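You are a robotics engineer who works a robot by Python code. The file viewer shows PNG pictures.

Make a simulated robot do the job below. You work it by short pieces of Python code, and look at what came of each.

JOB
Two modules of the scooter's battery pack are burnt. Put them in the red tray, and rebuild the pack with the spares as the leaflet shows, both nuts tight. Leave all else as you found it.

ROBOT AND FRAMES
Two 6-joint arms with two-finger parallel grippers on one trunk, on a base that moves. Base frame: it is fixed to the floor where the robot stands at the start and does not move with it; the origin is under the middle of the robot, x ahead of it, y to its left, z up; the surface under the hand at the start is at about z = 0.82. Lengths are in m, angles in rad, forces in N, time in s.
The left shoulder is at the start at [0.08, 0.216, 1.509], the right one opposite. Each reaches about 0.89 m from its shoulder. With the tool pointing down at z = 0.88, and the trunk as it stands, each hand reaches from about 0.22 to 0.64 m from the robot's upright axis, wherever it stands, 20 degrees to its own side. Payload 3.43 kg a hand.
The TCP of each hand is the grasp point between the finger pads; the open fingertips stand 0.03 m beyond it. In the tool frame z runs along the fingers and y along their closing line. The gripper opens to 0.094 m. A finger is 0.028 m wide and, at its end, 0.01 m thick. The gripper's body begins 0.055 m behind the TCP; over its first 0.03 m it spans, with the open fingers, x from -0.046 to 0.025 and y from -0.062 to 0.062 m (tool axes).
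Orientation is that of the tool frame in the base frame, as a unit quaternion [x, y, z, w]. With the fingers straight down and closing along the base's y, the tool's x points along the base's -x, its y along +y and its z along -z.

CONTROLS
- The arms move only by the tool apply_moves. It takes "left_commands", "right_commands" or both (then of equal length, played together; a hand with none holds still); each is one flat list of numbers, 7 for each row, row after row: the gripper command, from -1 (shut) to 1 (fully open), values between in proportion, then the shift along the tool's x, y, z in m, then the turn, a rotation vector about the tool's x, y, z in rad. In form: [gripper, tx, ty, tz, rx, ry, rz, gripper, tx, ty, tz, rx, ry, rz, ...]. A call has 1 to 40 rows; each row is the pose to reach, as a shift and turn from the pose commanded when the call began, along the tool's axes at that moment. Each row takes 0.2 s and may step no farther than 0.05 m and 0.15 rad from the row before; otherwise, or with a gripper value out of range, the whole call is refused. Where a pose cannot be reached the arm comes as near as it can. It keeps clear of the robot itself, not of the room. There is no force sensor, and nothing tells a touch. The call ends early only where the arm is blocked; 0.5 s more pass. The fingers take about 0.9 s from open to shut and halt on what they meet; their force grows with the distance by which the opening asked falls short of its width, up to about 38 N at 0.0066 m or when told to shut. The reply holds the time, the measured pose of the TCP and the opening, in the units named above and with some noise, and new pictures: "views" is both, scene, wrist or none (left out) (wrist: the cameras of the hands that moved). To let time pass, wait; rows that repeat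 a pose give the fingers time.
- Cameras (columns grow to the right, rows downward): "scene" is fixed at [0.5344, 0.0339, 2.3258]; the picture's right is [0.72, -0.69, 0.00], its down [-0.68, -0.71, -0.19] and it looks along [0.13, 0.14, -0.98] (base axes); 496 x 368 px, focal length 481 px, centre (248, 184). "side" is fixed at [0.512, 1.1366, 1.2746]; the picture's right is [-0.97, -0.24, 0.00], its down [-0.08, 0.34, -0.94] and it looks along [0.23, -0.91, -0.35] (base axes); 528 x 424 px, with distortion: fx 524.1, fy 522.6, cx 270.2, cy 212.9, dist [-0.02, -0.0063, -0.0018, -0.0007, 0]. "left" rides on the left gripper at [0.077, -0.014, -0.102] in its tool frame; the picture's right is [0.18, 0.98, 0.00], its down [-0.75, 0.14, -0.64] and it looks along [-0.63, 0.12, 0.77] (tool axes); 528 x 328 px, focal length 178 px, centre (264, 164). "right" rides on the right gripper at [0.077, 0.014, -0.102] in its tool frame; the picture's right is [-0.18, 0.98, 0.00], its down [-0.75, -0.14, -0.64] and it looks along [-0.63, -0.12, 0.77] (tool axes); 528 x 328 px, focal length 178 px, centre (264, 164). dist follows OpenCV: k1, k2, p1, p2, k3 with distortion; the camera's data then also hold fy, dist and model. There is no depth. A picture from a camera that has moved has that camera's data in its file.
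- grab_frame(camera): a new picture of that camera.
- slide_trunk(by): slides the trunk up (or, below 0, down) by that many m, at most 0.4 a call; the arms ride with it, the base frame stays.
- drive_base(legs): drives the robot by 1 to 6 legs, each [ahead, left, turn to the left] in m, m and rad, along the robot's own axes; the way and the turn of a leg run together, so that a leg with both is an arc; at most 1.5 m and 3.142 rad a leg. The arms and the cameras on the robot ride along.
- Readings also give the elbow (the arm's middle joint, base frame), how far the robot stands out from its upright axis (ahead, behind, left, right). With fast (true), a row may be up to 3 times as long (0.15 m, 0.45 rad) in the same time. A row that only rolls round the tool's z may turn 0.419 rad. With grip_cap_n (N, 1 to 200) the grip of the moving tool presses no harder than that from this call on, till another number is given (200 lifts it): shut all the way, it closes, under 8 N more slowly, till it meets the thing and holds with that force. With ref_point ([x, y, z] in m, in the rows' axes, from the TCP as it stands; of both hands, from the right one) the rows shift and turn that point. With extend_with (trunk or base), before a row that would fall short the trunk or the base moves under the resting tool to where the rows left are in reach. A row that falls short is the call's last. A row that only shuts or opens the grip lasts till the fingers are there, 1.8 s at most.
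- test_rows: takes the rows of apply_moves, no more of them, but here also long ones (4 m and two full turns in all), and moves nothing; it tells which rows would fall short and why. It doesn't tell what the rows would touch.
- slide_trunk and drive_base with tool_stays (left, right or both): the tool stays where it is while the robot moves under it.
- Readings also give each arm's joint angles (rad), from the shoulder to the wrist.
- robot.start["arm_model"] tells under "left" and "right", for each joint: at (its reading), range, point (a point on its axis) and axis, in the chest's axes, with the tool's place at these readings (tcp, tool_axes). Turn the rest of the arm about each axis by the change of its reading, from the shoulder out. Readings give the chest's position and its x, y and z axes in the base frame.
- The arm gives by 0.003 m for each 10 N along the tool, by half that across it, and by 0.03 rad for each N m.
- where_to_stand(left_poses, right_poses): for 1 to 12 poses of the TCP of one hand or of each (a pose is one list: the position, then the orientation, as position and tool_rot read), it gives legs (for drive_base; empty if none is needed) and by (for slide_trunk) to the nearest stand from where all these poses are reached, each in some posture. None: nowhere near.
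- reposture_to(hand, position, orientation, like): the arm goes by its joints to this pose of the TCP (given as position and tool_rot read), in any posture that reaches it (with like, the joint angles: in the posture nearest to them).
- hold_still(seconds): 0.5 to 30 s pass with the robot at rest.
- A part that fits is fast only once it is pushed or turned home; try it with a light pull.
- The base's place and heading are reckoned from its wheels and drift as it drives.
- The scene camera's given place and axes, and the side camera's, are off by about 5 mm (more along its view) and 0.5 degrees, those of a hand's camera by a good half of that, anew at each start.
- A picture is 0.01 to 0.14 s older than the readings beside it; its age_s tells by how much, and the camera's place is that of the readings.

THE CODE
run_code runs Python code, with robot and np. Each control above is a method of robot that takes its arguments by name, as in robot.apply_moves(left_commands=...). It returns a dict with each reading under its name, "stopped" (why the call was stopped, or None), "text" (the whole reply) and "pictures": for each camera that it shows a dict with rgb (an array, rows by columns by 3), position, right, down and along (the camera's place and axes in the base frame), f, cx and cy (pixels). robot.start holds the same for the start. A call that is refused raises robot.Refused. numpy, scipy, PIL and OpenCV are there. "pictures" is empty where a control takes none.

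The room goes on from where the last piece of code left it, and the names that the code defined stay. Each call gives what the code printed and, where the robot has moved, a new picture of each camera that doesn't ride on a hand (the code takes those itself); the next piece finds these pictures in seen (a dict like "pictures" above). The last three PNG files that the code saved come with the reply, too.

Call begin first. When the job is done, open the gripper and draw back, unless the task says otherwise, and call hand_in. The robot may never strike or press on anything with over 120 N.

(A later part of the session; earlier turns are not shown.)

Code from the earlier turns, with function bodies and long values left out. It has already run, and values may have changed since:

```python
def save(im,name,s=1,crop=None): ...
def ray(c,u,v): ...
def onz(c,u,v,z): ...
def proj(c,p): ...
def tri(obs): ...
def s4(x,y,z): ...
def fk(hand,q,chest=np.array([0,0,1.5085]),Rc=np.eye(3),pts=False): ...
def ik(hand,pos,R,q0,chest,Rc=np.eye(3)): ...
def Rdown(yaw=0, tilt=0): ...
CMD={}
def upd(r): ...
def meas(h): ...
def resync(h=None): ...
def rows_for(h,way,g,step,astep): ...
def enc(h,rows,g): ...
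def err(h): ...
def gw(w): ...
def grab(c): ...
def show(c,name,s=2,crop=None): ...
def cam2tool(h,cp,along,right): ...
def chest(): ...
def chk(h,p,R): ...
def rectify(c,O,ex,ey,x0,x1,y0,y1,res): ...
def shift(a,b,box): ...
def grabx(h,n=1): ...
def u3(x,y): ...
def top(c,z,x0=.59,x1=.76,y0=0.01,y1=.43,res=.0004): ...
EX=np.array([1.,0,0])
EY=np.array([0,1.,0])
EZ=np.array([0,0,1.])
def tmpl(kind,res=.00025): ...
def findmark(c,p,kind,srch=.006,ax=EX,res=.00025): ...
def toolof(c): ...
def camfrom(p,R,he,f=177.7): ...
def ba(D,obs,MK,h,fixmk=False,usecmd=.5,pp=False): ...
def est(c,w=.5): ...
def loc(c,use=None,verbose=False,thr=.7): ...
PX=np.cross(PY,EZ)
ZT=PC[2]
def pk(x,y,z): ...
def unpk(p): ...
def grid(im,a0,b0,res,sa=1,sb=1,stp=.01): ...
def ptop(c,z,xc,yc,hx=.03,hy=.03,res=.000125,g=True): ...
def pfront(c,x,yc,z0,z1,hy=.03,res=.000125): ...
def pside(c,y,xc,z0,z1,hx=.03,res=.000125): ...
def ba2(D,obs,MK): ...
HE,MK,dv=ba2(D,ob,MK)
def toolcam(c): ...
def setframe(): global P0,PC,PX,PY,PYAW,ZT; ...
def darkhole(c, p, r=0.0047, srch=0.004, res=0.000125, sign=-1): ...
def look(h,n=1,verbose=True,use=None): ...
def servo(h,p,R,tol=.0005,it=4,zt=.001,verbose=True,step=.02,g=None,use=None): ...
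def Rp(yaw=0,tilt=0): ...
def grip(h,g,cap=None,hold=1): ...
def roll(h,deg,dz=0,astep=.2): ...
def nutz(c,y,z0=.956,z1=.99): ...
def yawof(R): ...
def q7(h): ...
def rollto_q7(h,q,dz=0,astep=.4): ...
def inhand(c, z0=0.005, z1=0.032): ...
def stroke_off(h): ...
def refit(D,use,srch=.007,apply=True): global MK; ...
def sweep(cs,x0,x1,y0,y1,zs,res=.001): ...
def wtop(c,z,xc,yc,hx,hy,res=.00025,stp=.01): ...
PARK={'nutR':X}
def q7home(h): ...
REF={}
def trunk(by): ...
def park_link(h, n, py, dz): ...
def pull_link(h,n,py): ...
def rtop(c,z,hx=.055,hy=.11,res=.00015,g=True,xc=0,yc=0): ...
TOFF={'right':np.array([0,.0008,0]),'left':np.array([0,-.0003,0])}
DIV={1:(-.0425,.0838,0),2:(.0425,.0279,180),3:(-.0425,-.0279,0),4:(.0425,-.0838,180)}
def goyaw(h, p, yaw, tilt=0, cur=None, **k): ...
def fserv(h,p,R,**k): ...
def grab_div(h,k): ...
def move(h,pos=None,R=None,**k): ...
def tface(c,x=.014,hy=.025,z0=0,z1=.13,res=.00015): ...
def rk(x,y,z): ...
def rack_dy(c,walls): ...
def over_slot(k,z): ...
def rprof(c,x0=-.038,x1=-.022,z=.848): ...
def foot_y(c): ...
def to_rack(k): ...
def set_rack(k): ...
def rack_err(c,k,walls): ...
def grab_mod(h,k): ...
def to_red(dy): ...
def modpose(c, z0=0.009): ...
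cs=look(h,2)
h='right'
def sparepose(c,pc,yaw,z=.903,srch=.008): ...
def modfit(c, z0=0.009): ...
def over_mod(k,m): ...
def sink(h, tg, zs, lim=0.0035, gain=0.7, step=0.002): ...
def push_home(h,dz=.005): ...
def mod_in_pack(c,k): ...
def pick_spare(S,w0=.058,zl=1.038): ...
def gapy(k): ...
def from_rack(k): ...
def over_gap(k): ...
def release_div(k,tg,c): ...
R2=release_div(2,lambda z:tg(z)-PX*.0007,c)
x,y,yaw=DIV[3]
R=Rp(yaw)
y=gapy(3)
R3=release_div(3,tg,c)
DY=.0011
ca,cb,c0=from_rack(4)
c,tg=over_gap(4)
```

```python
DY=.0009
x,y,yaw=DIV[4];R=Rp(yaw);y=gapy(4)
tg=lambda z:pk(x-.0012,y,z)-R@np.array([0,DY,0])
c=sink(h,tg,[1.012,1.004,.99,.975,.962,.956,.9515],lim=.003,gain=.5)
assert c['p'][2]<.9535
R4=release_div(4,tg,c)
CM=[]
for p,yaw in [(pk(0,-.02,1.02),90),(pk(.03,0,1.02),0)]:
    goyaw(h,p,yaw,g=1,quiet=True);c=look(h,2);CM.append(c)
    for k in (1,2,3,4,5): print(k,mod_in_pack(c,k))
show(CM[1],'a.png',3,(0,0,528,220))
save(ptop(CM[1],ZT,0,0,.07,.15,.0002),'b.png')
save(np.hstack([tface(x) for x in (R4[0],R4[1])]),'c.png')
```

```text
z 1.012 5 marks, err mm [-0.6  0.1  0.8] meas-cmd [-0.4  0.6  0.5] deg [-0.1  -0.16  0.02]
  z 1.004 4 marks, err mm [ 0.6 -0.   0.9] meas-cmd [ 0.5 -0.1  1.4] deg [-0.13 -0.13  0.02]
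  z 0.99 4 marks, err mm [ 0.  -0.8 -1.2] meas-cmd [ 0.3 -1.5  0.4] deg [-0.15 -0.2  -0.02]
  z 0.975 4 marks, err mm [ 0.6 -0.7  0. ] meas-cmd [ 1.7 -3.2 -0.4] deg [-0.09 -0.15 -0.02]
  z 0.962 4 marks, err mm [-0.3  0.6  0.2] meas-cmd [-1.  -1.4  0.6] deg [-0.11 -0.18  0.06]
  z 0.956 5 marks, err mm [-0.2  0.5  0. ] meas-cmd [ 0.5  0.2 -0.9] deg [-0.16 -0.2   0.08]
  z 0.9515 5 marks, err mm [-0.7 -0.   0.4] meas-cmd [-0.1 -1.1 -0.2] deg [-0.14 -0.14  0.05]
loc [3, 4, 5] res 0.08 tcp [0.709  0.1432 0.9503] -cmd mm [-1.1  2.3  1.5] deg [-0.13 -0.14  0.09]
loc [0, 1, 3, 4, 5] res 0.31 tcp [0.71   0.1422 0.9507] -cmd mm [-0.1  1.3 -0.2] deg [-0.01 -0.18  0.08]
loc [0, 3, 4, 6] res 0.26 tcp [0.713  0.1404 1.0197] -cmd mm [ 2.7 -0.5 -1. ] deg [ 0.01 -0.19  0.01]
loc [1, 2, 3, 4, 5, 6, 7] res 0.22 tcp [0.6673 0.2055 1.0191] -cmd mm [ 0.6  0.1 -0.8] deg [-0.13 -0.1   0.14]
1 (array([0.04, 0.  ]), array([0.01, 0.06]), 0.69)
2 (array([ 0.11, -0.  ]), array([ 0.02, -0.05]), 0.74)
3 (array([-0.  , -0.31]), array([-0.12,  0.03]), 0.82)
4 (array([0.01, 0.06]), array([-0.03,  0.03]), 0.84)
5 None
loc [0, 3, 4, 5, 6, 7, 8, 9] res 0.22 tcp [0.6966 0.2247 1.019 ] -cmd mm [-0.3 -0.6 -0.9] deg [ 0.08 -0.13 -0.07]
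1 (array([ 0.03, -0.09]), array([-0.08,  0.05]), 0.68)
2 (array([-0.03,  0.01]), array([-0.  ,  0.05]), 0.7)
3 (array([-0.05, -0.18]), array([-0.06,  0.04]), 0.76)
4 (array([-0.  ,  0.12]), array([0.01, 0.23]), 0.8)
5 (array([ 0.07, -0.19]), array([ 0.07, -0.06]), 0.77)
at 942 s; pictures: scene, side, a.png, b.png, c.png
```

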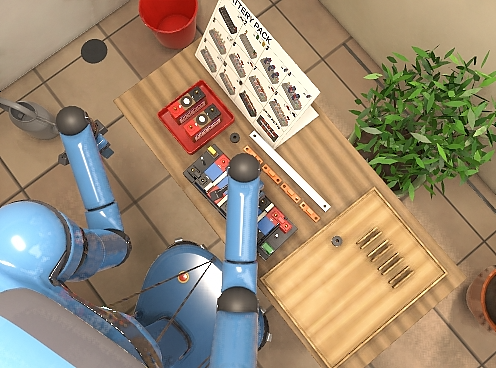

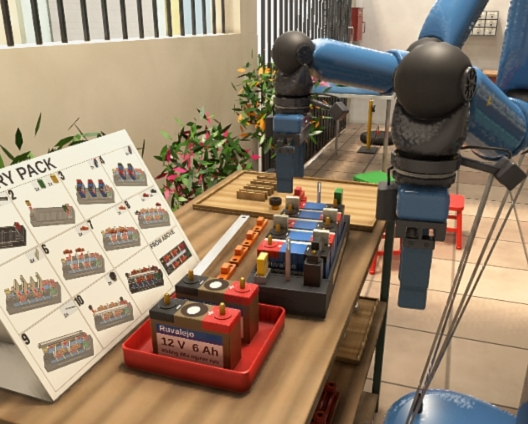

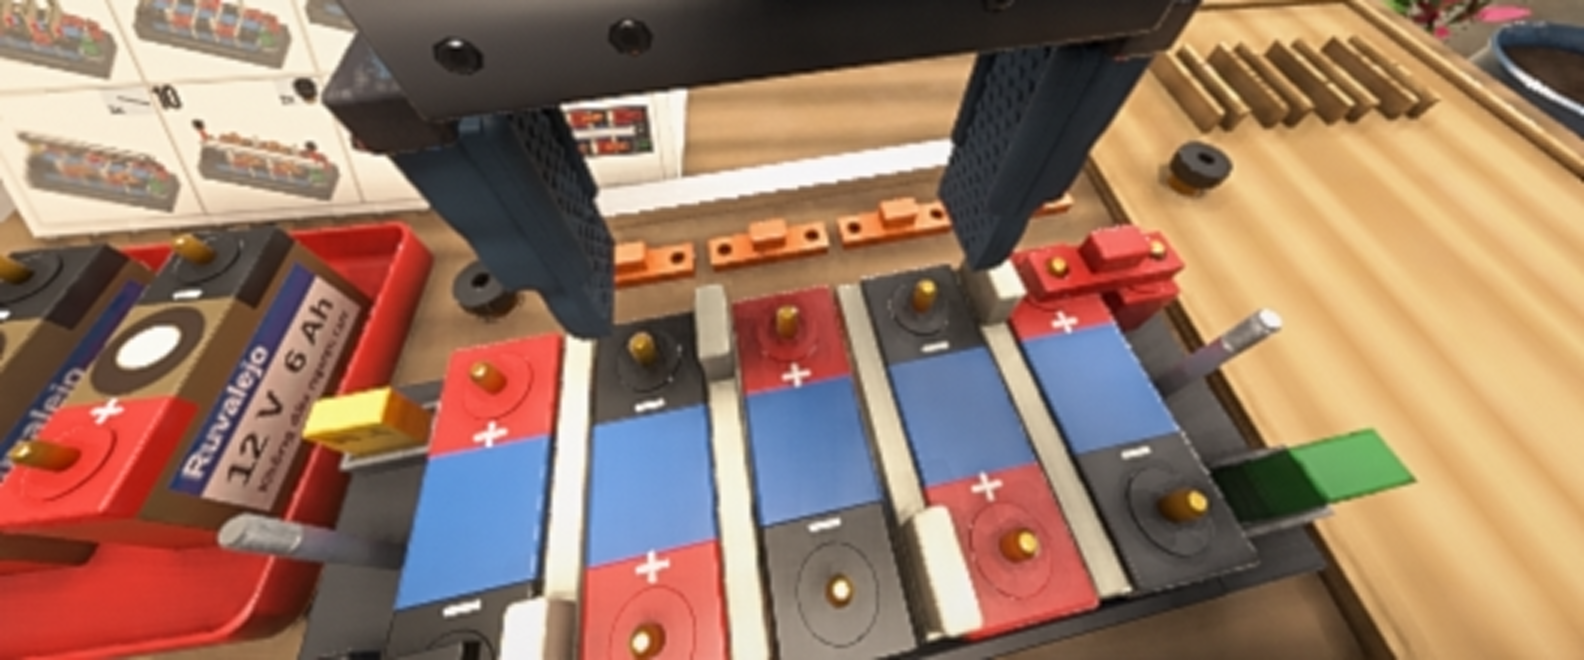

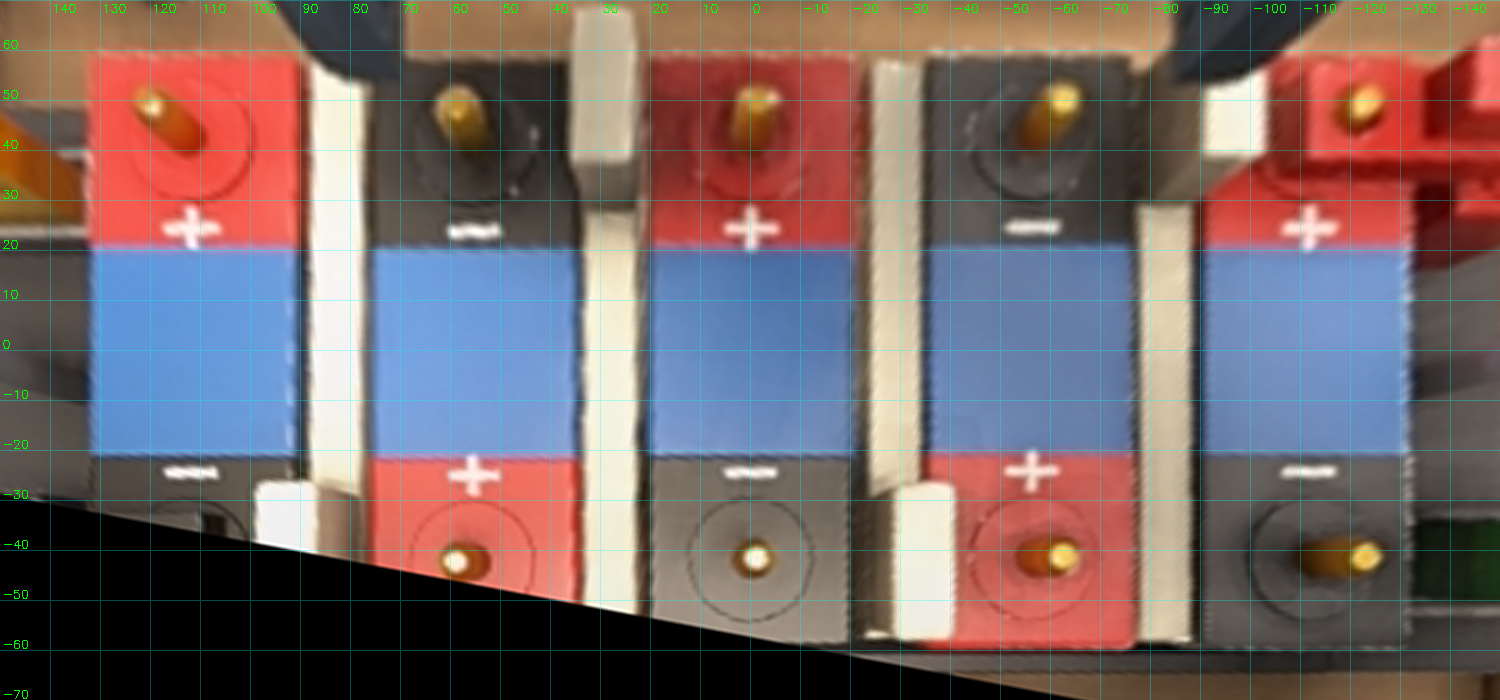

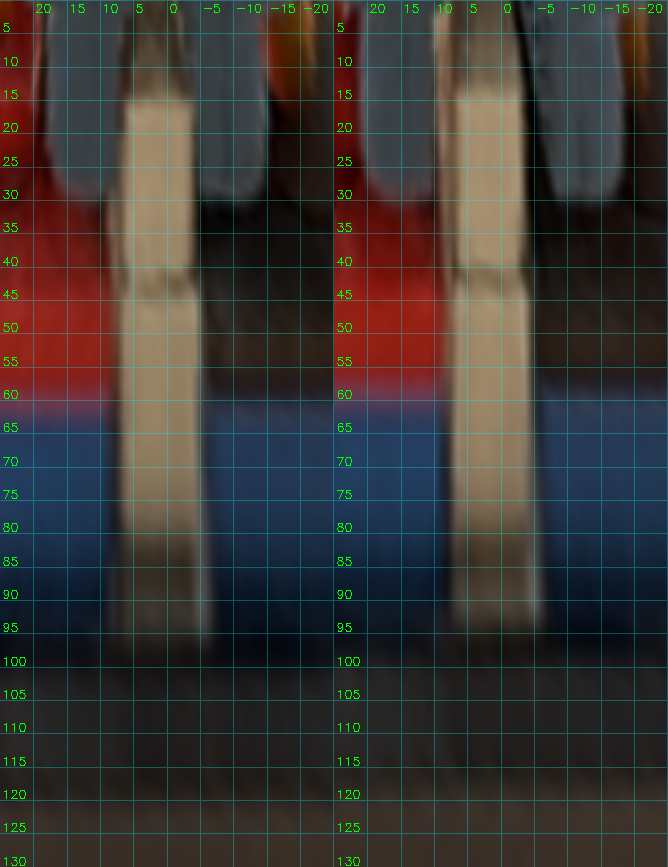

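```python
move('right',(.76,-.16,1.04),Rdown(0),g=gw(.028),quiet=True)
goyaw('left',(.70,.42,1.03),90,g=gw(.028),quiet=True)
trunk(-.04)
def post(k,s):
    a,b=unpk(MK[2*k-2]),unpk(MK[2*k-1]);m=(a+b)/2;u=(a-b)/np.linalg.norm(a-b);return m+u*s*.0415
LP_={'f12':(1,2,1),'f34':(3,4,1),'n23':(2,3,-1),'n45':(4,5,-1)}
def linkfit(c,z0,far=True):
    cc=toolcam(c);z=z0
    for i in range(3 if far else 1):
        A,sa=darkhole(cc,np.array([.028,TOFF[c['h']][1],z]),r=.0046,srch=.005)
        if not far: return A,sa
        B,sb=darkhole(cc,np.array([-.028,TOFF[c['h']][1],z]),r=.0046,srch=.005)
        ua,ub=proj(cc,A),proj(cc,B);zc=cc['position'][2];z=zc+(z-zc)*.0559/np.linalg.norm(A-B)
    return (onz(cc,*ua,z)+onz(cc,*ub,z))/2,round(float(sa),2),round(float(sb),2)
def pick_link(h,n):
    pt=PARK[n][0];R=Rp(90)
    move(h,(pt[0],pt[1],.99),R,g=gw(.028),quiet=True)
    move(h,(pt[0],pt[1],.875),quiet=True,step=.02)
    for zt in (.019,.019):
        c=look(h,2,verbose=False);A,s=linkfit(c,c['p'][2]-.832,False);print('hole',np.round(A*1e3,1),round(float(s),2),linkfit(c,c['p'][2]-.832))
        e=A-np.array([.028,0,zt])-TOFF[h];assert np.abs(e[:2]).max()<.004
        move(h,d=c['R']@e,step=.005,quiet=True)
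    ca=look(h,2,verbose=False);print('open',linkfit(ca,ca['p'][2]-.832,False),linkfit(ca,ca['p'][2]-.832),ca['p'])
    grip(h,-1,cap=4);w=grip(h,-1,cap=30);print('w',w);assert .015<w<.02
    move(h,d=EZ*.015,step=.005,quiet=True)
    move(h,(pt[0],pt[1],.99),step=.02,quiet=True)
    return ca
def ttop(c,z,hx=.045,hy=.02,res=.0001):
    return grid(rectify(toolcam(c),np.array([-hx,hy,z]),-EY,EX,0,2*hy-1e-9,0,2*hx-1e-9,res),hy,-hx,res,-1,1,.005)
def over_link(h,n,ca):
    i,j,s=LP_[n];a,b=post(i,s),post(j,s);m=(a+b)/2
    R=Rp(90-np.degrees(np.arctan2((a-b)[0],(a-b)[1])))
    zl=ca['p'][2]-.832
    move(h,pk(m[0],m[1],.99),R,quiet=True,step=.025)
    c=look(h,2,verbose=False);A,sc=linkfit(ca,zl,False);A2,sc2=linkfit(c,zl,False);print('held',A2,sc2)
    off=np.array([(A2[0] if sc2>.75 else A[0])-.028,TOFF[h][1],0]);print('off',off,'zl',zl)
    tg=lambda z:pk(m[0],m[1],z)-R@off
    c=servo(h,tg(.966),R,it=5,step=.006,tol=.0006,zt=.0012)
    return c,tg,zl
h='left';n='f12'
ca=pick_link(h,n)
c,tg,zl=over_link(h,n,ca)
save(np.hstack([ttop(REF[n],REF[n]['p'][2]-.926),ttop(ca,zl),ttop(c,zl)]),'b.png');show(c,'a.png',3,(0,0,528,220))
```

```text
trunk [0.2443, 0.088, 1.4696] None
hole [33.  -5.3 44. ] -0.1 (array([0.006 , 0.0001, 0.0414]), -0.1, 0.05)
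Traceback (most recent call last):
  File "code69", line 42, in <module>
    ca=pick_link(h,n)
  File "code69", line 22, in pick_link
    e=A-np.array([.028,0,zt])-TOFF[h];assert np.abs(e[:2]).max()<.004
                                             ^^^^^^^^^^^^^^^^^^^^^^^^
AssertionError
at 954 s; pictures: scene, side
```

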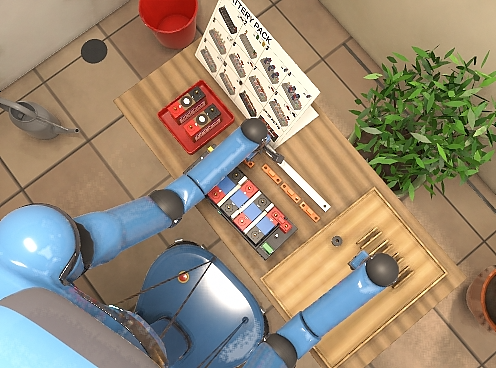

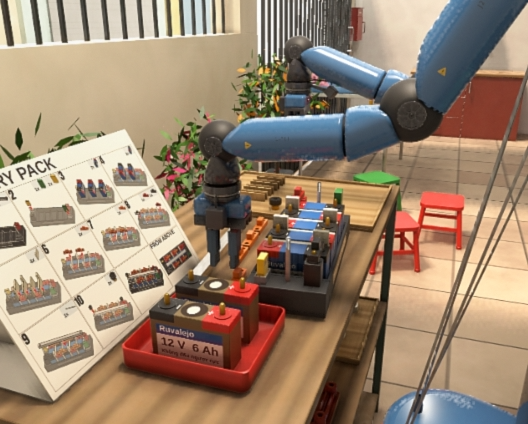

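```python
c=look(h,2);print(meas(h),CMD[h])
show(c,'a.png',3,(0,0,528,220));save(ttop(c,c['p'][2]-.832,.06,.03),'b.png')
```

```text
loc [] res None tcp [0.8046 0.3031 0.876 ] -cmd mm [ 0.6 -1.   0.3] deg [-0.06  0.1  -0.05]
(array([0.8053, 0.3031, 0.877 ]), array([[-0.0085, -1.    , -0.0042],
       [-1.    ,  0.0085, -0.0014],
       [ 0.0014,  0.0042, -1.    ]])) (array([0.8039, 0.3042, 0.8757]), array([[-0.007, -1.   ,  0.   ],
       [-1.   ,  0.007,  0.   ],
       [ 0.   ,  0.   , -1.   ]]))
at 954 s; pictures: a.png, b.png
```

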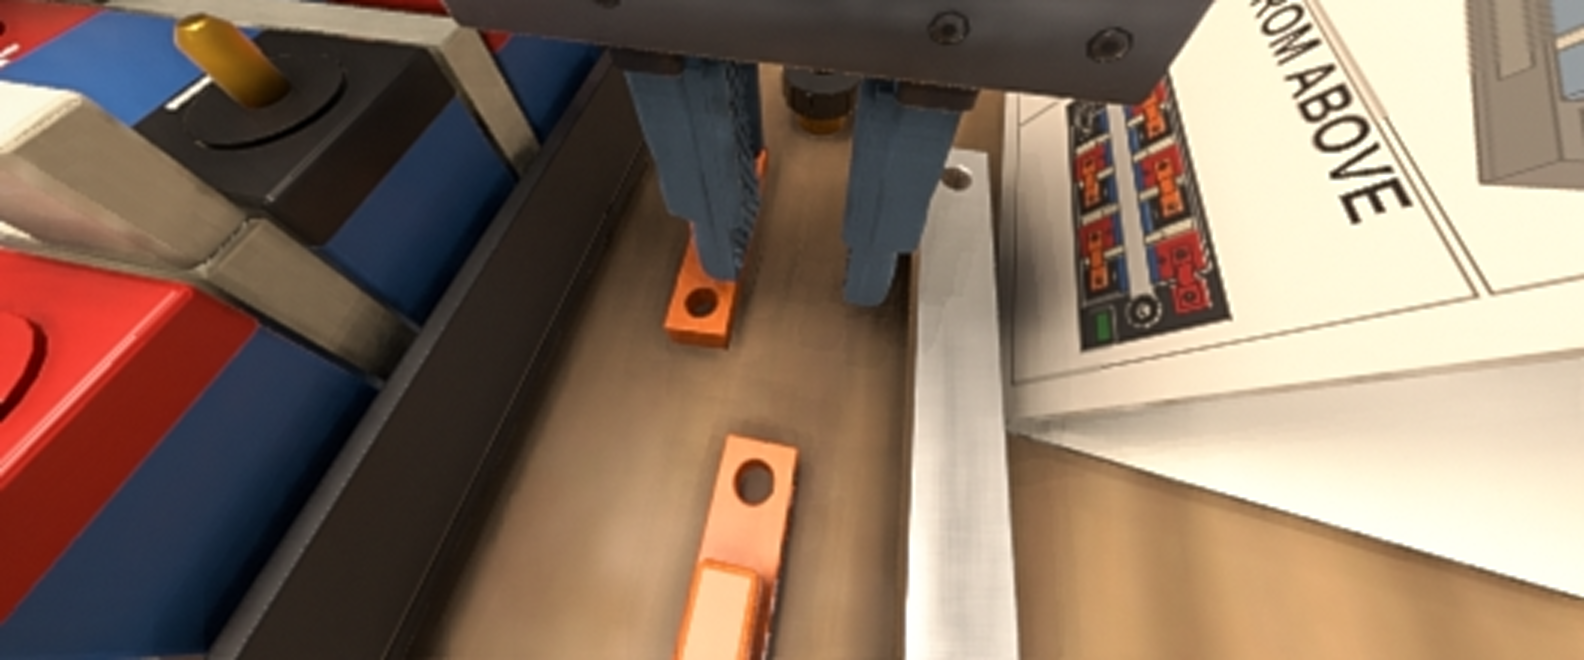

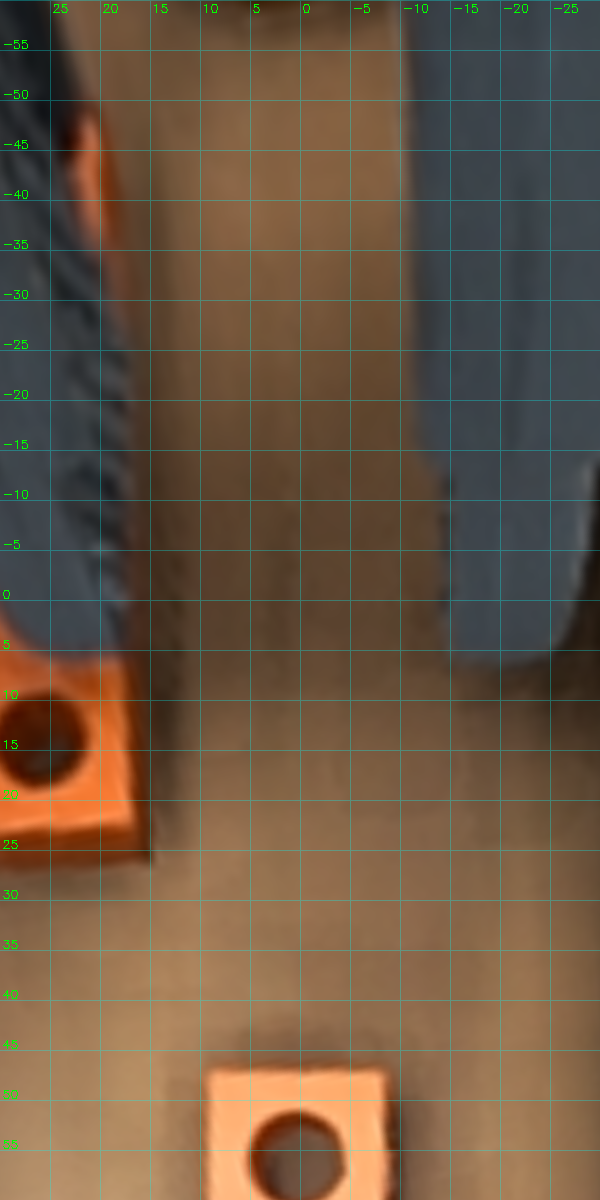

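```python
move(h,d=EZ*.07,step=.012)
c9=look(h,2)
ims=[wtop(cc,.832,.80,.27,.07,.16,.0003) for cc in (cs,REF['D2'],CM[1],c9)]
save(np.vstack(ims),'b.png');show(c9,'a.png',3,(0,0,528,220))
print(CM[1]['raw']['t'],REF['D2']['raw']['t'])
```

```text
left at [0.8031 0.3049 0.9458] err mm [-0.8  0.7  0.1] deg [-0.08  0.08 -0.09] w 0.0278 q [0.007, 0.358, 0.0, 1.354, 0.002, -1.714, 1.557]
loc [0, 1, 2, 3, 5] res 0.08 tcp [0.803  0.305  0.9469] -cmd mm [-0.8  0.7  1.2] deg [-0.09  0.14 -0.07]
942.2 853.0
at 956 s; pictures: scene, side, b.png, a.png
```

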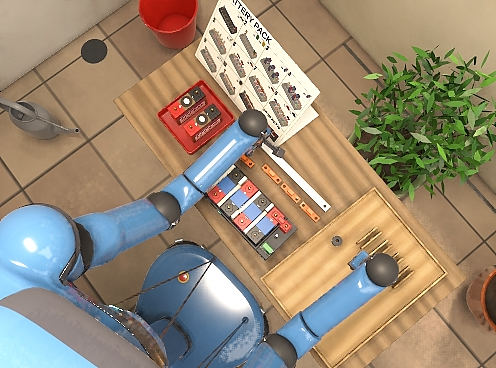

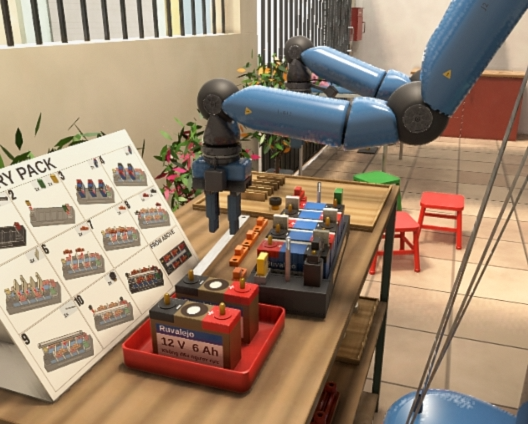

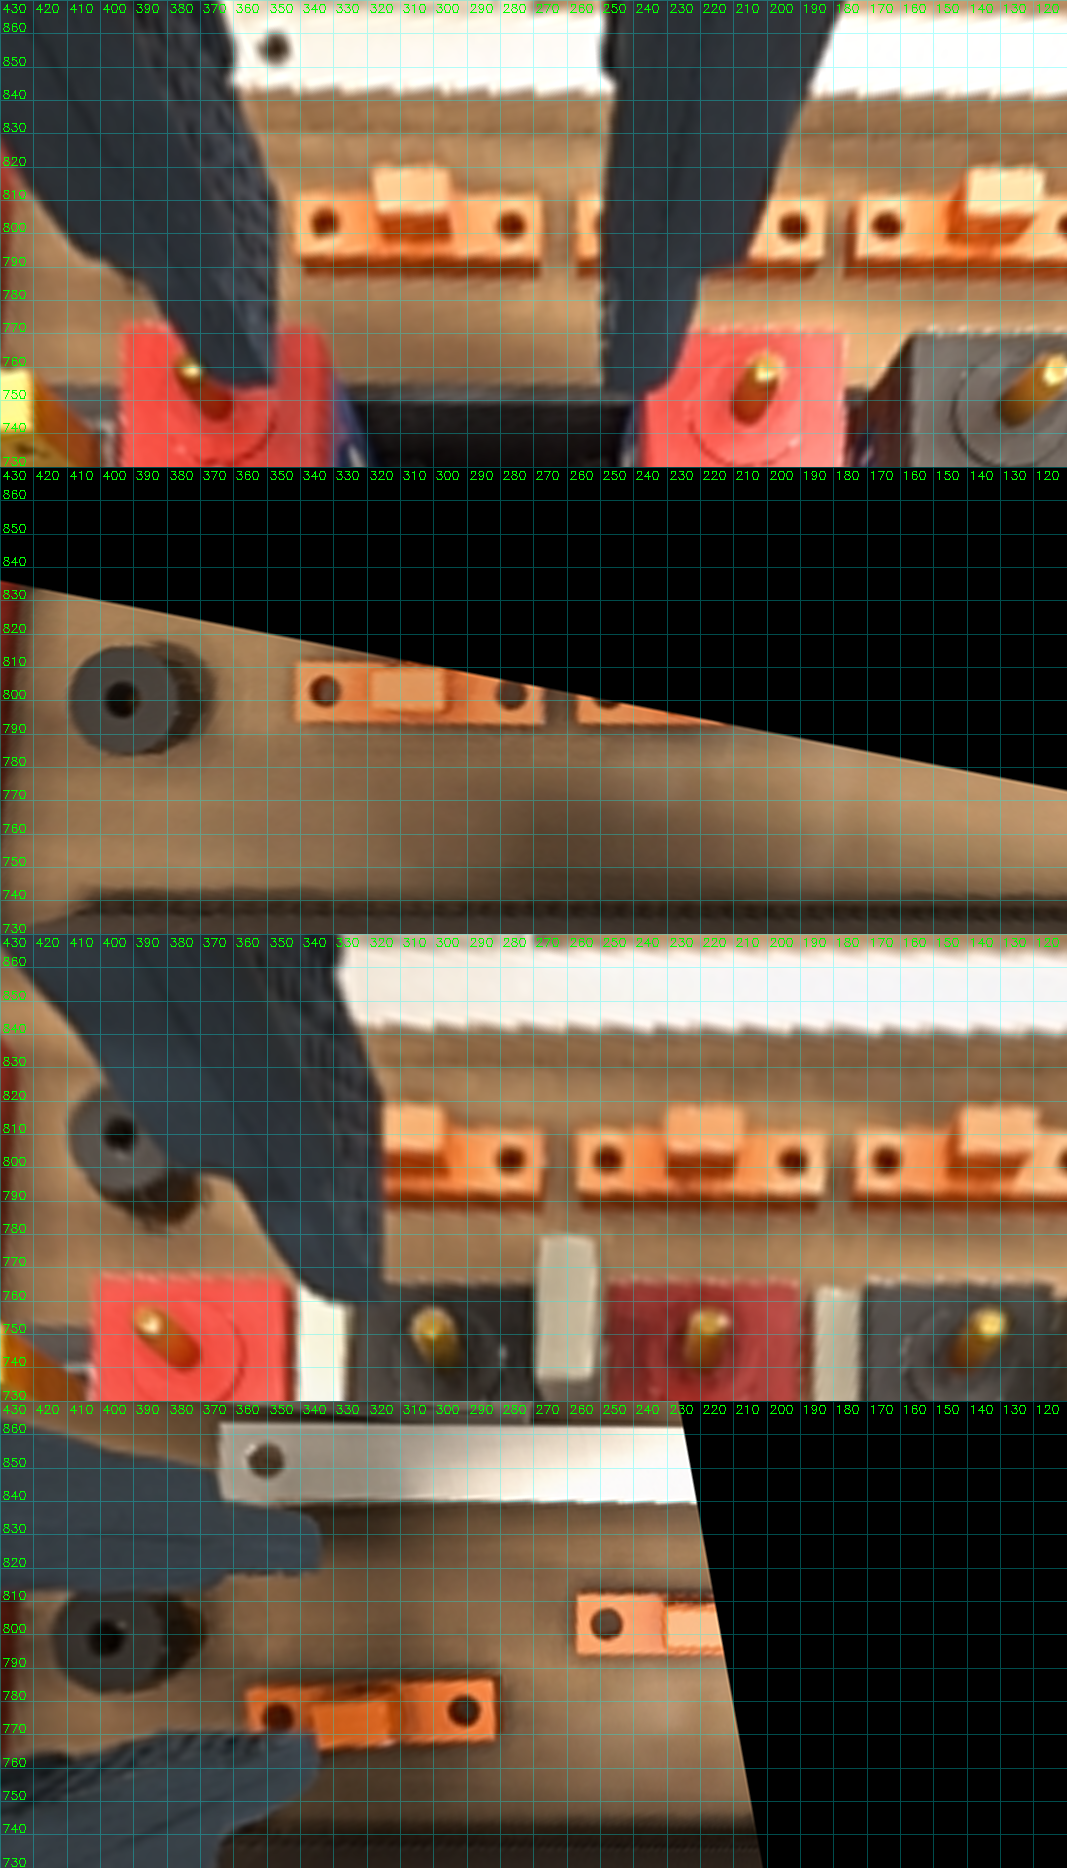

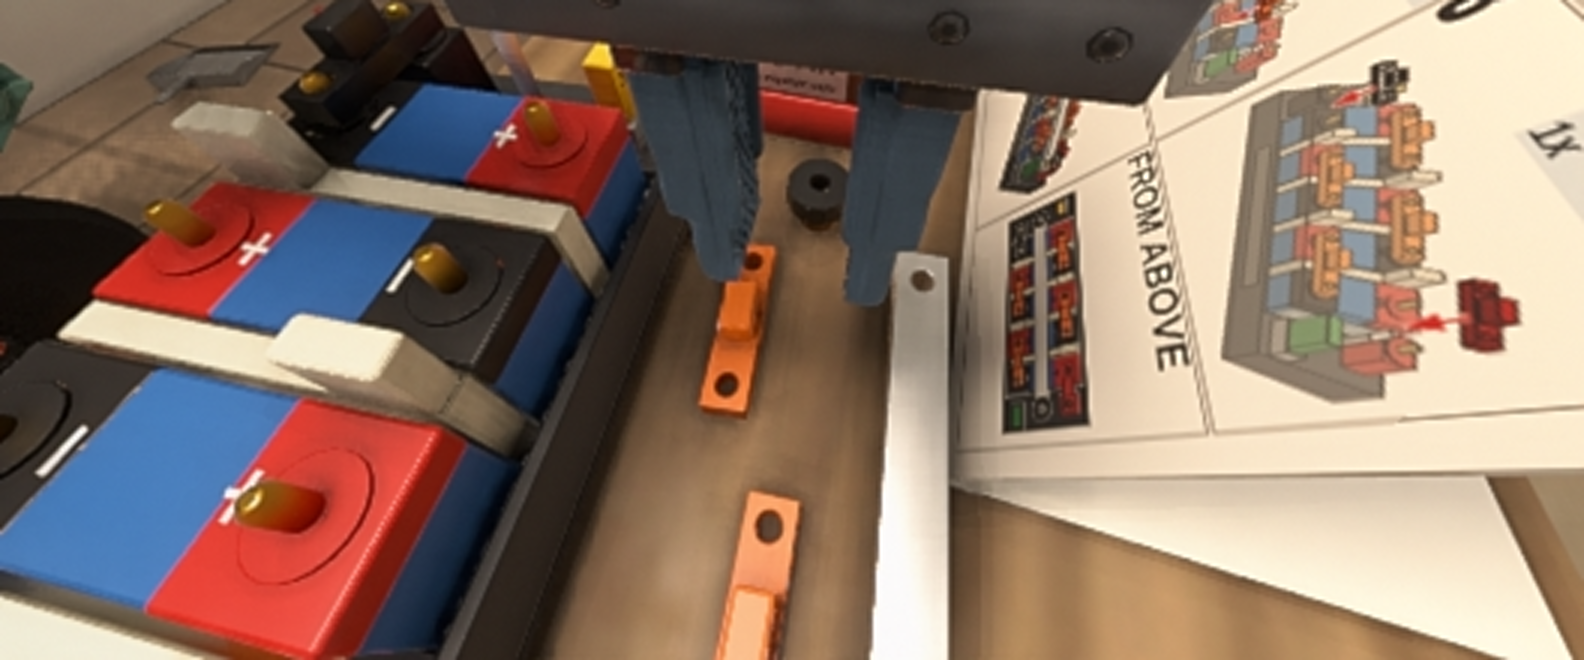

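```python
def holes(c,ps,z=.832,r=.0046,srch=.005):
    o=[darkhole(c,np.array([p[0],p[1],z]),r=r,srch=srch) for p in ps]
    A,B=o[0][0],o[1][0];v=B-A
    print('holes',A,B,[round(float(x[1]),2) for x in o],'L',round(np.linalg.norm(v)*1e3,1),'yaw',round(np.degrees(np.arctan2(v[1],v[0])),1))
    return (A+B)/2,np.degrees(np.arctan2(v[1],v[0])),min(o[0][1],o[1][1])
LC,ly,s=holes(c9,[(.777,.2905),(.775,.3465)])
move(h,d=EZ*.045,quiet=True)
goyaw(h,(LC[0]+.003,LC[1],.99),170,g=gw(.036))
move(h,(LC[0]+.003,LC[1],.92),step=.012)
c=look(h,2);LC,ly,s=holes(c,[(.777,.2905),(.775,.3465)])
show(c,'a.png',3,(0,0,528,220));save(wtop(c,.832,.79,.32,.05,.07,.00015),'b.png')
```

```text
holes [0.7771 0.2909 0.832 ] [0.7749 0.3465 0.832 ] [0.99, 0.9] L 55.7 yaw 92.3
left at [0.7789 0.3195 0.9889] err mm [-0.1  0.8 -1.1] deg [-0.12 -0.1   0.3 ] w 0.0354 q [0.038, 0.298, 0.0, 1.58, 0.002, -1.874, 2.929]
left at [0.7779 0.3208 0.922 ] err mm [-1.1  2.1  2. ] deg [ 0.11 -0.01 -0.04] w 0.0354 q [0.038, 0.279, 0.0, 1.391, 0.002, -1.669, 2.923]
loc [] res None tcp [0.7795 0.3191 0.9201] -cmd mm [ 0.7  0.  -0.2] deg [-0.07  0.01  0.04]
holes [0.7786 0.2901 0.832 ] [0.7764 0.3454 0.832 ] [0.99, 0.99] L 55.3 yaw 92.3
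at 960 s; pictures: scene, side, a.png, b.png
```

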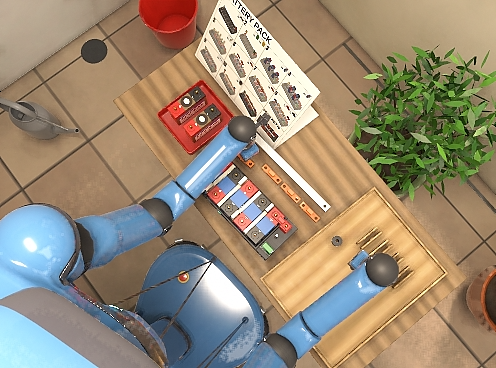

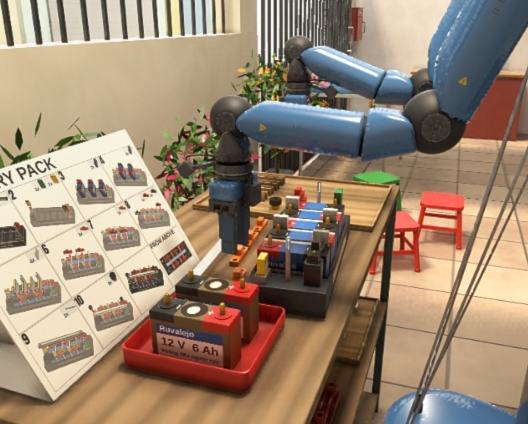

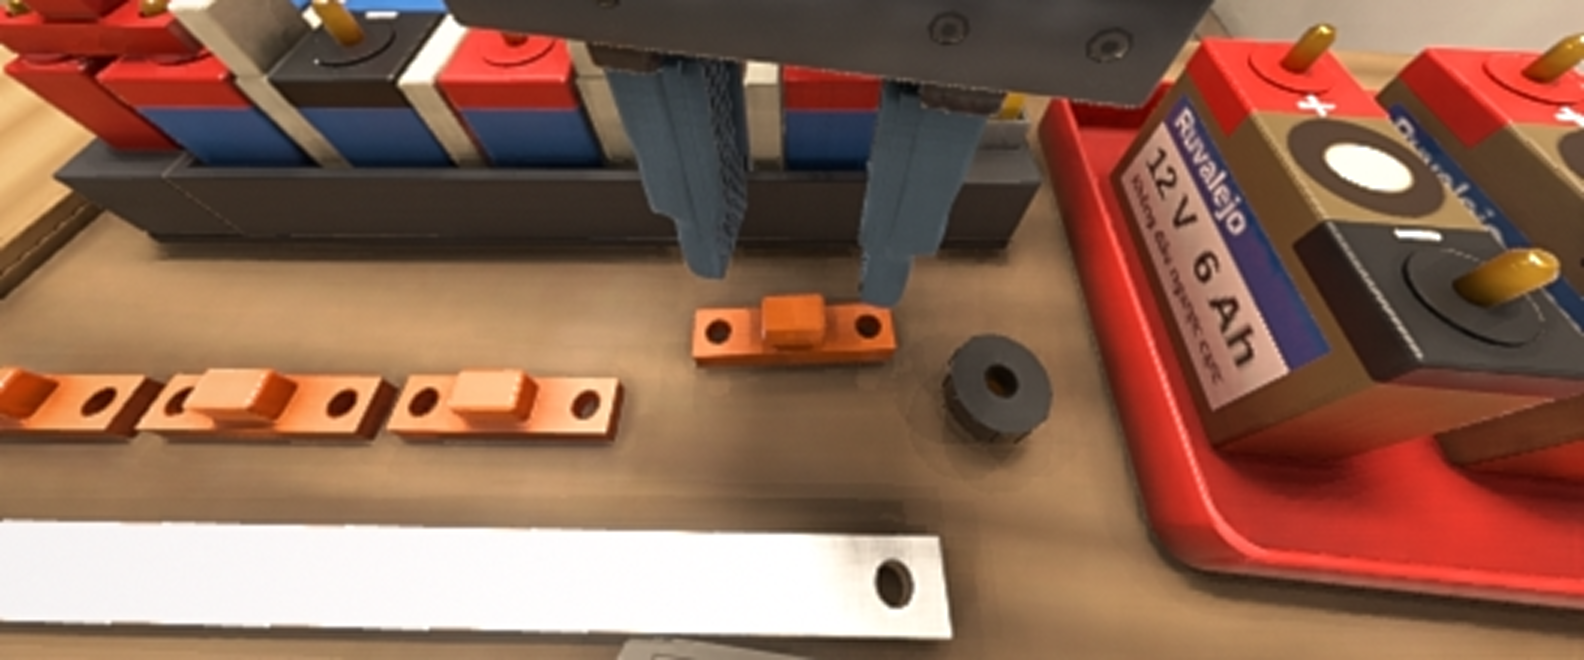

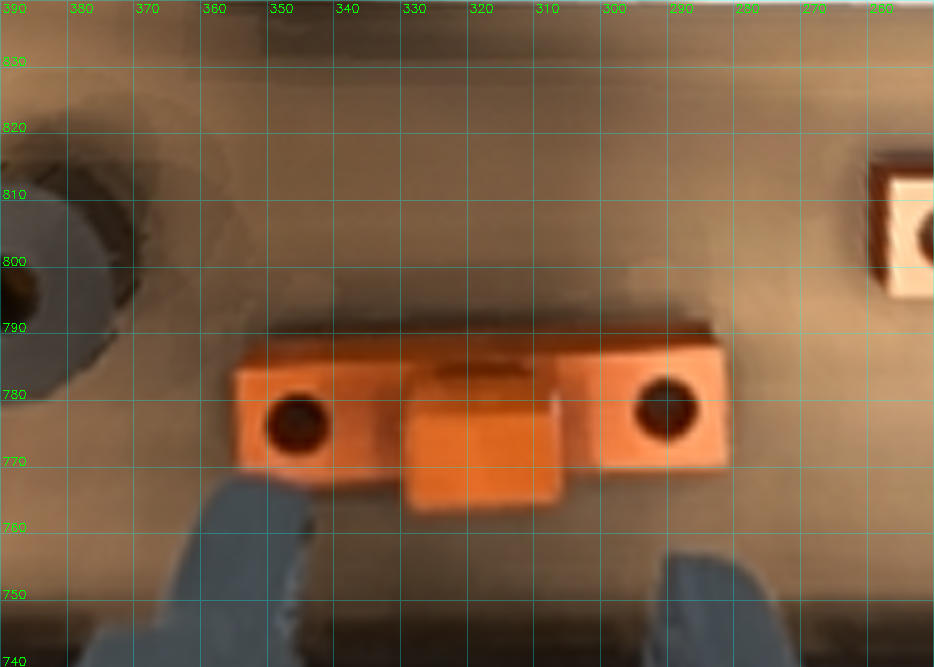

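```python
move(h,(.782,.3185,.866),step=.005)
w=grip(h,-1,cap=5);w=grip(h,-1,cap=20);print(w);assert .017<w<.026
ca=look(h,2)
move(h,d=EZ*.008,step=.003,quiet=True)
p=CMD[h][0];move(h,(.809,.311,p[2]),step=.005,quiet=True)
move(h,d=-EZ*.0085,step=.002)
grip(h,gw(.034))
move(h,d=EZ*.03,step=.006,quiet=True)
cb=look(h,2)
show(ca,'a.png',3,(0,0,528,220));save(wtop(cb,.832,.80,.31,.05,.07,.00015),'b.png')
```

```text
left at [0.7824 0.3193 0.8651] err mm [ 0.4  0.8 -0.9] deg [ 0.11 -0.01 -0.04] w 0.0354 q [0.035, 0.309, 0.0, 1.171, 0.0, -1.48, 2.927]
0.0229
loc [] res None tcp [0.7826 0.3173 0.8656] -cmd mm [ 0.6 -1.3 -0.3] deg [-0.11  0.05  0.03]
left at [0.8074 0.3117 0.8651] err mm [-1.6  0.7 -0.3] deg [0.01 0.11 0.07] w 0.0229 q [0.019, 0.401, 0.0, 1.035, 0.002, -1.438, 2.944]
loc [] res None tcp [0.8106 0.3108 0.8953] -cmd mm [ 1.6 -0.2 -0.1] deg [-0.1   0.04  0.02]
at 973 s; pictures: scene, side, a.png, b.png
```

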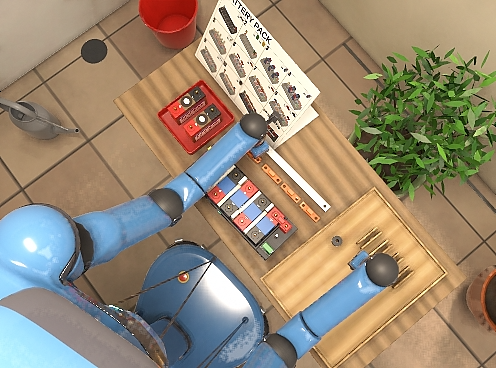

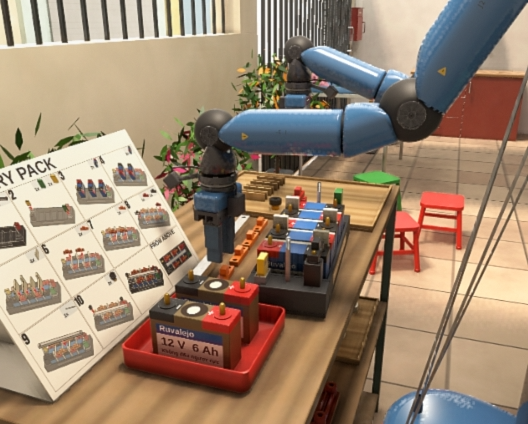

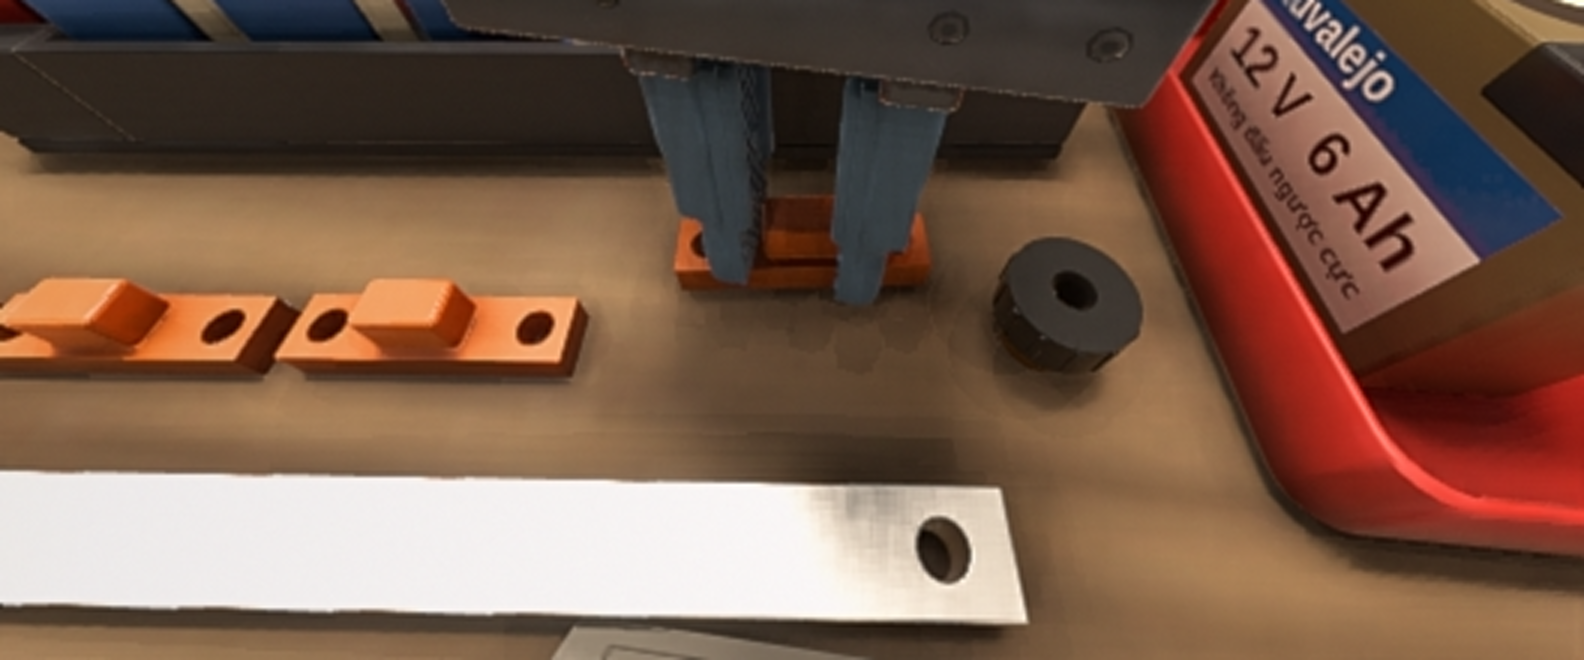

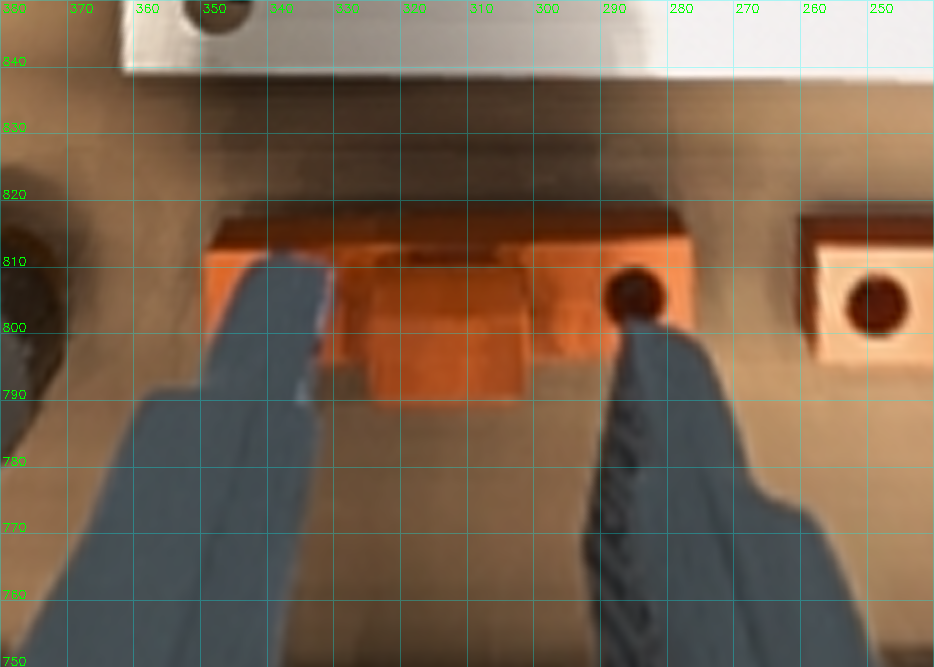

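```python
PARK['f12']=(np.array([.804,.3127,.851]),)
def pick_link(h,n):
    pt=PARK[n][0];R=Rp(90)
    goyaw(h,(pt[0],pt[1],.99),90,g=gw(.028),quiet=True)
    move(h,(pt[0],pt[1],.90),quiet=True,step=.02)
    for zt in (.044,.019,.019):
        c=look(h,2,verbose=False);A,s=linkfit(c,c['p'][2]-.832,False);print('hole',np.round(A*1e3,1),round(float(s),2),linkfit(c,c['p'][2]-.832))
        e=A-np.array([.028,0,zt])-TOFF[h];assert np.abs(e[:2]).max()<.004 and s>.8
        move(h,d=c['R']@e,step=.005,quiet=True)
    ca=look(h,2,verbose=False);print('open',linkfit(ca,ca['p'][2]-.832,False),linkfit(ca,ca['p'][2]-.832),ca['p'])
    grip(h,-1,cap=4);w=grip(h,-1,cap=30);print('w',w);assert .015<w<.02
    move(h,d=EZ*.015,step=.005,quiet=True)
    move(h,(pt[0],pt[1],.99),step=.02,quiet=True)
    return ca
move(h,d=EZ*.09,quiet=True)
ca=pick_link(h,n)
c,tg,zl=over_link(h,n,ca)
save(np.hstack([ttop(REF[n],REF[n]['p'][2]-.926),ttop(ca,zl),ttop(c,zl)]),'b.png');show(c,'a.png',3,(0,0,528,220))
```

```text
hole [26.9 -0.3 67.2] 0.99 (array([-0.0016,  0.0007,  0.0691]), 0.99, 0.95)
hole [28.9 -0.5 45. ] 0.98 (array([0.0004, 0.0004, 0.0466]), 0.98, 0.96)
hole [29.6 -0.2 18.7] 0.98 (array([0.0009, 0.0009, 0.0203]), 0.98, 0.96)
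open (array([ 0.028 , -0.0014,  0.0194]), np.float32(0.97938573)) (array([-0.0004, -0.0005,  0.0206]), 0.98, 0.96) [0.8041 0.3106 0.8514]
w 0.0168
held [ 0.0279 -0.      0.0194] 0.94348633
off [-0.0001 -0.0003  0.    ] zl 0.019437598425170788
  servo 4 marks, err mm [-1.  -0.6 -0.2] deg [0.09 0.01 0.23]
  servo 4 marks, err mm [-0.7  0.9 -0.8] deg [0.07 0.04 0.22]
  servo 3 marks, err mm [0.5 0.1 0.4] deg [0.07 0.02 0.17]
at 991 s; pictures: scene, side, b.png, a.png
```

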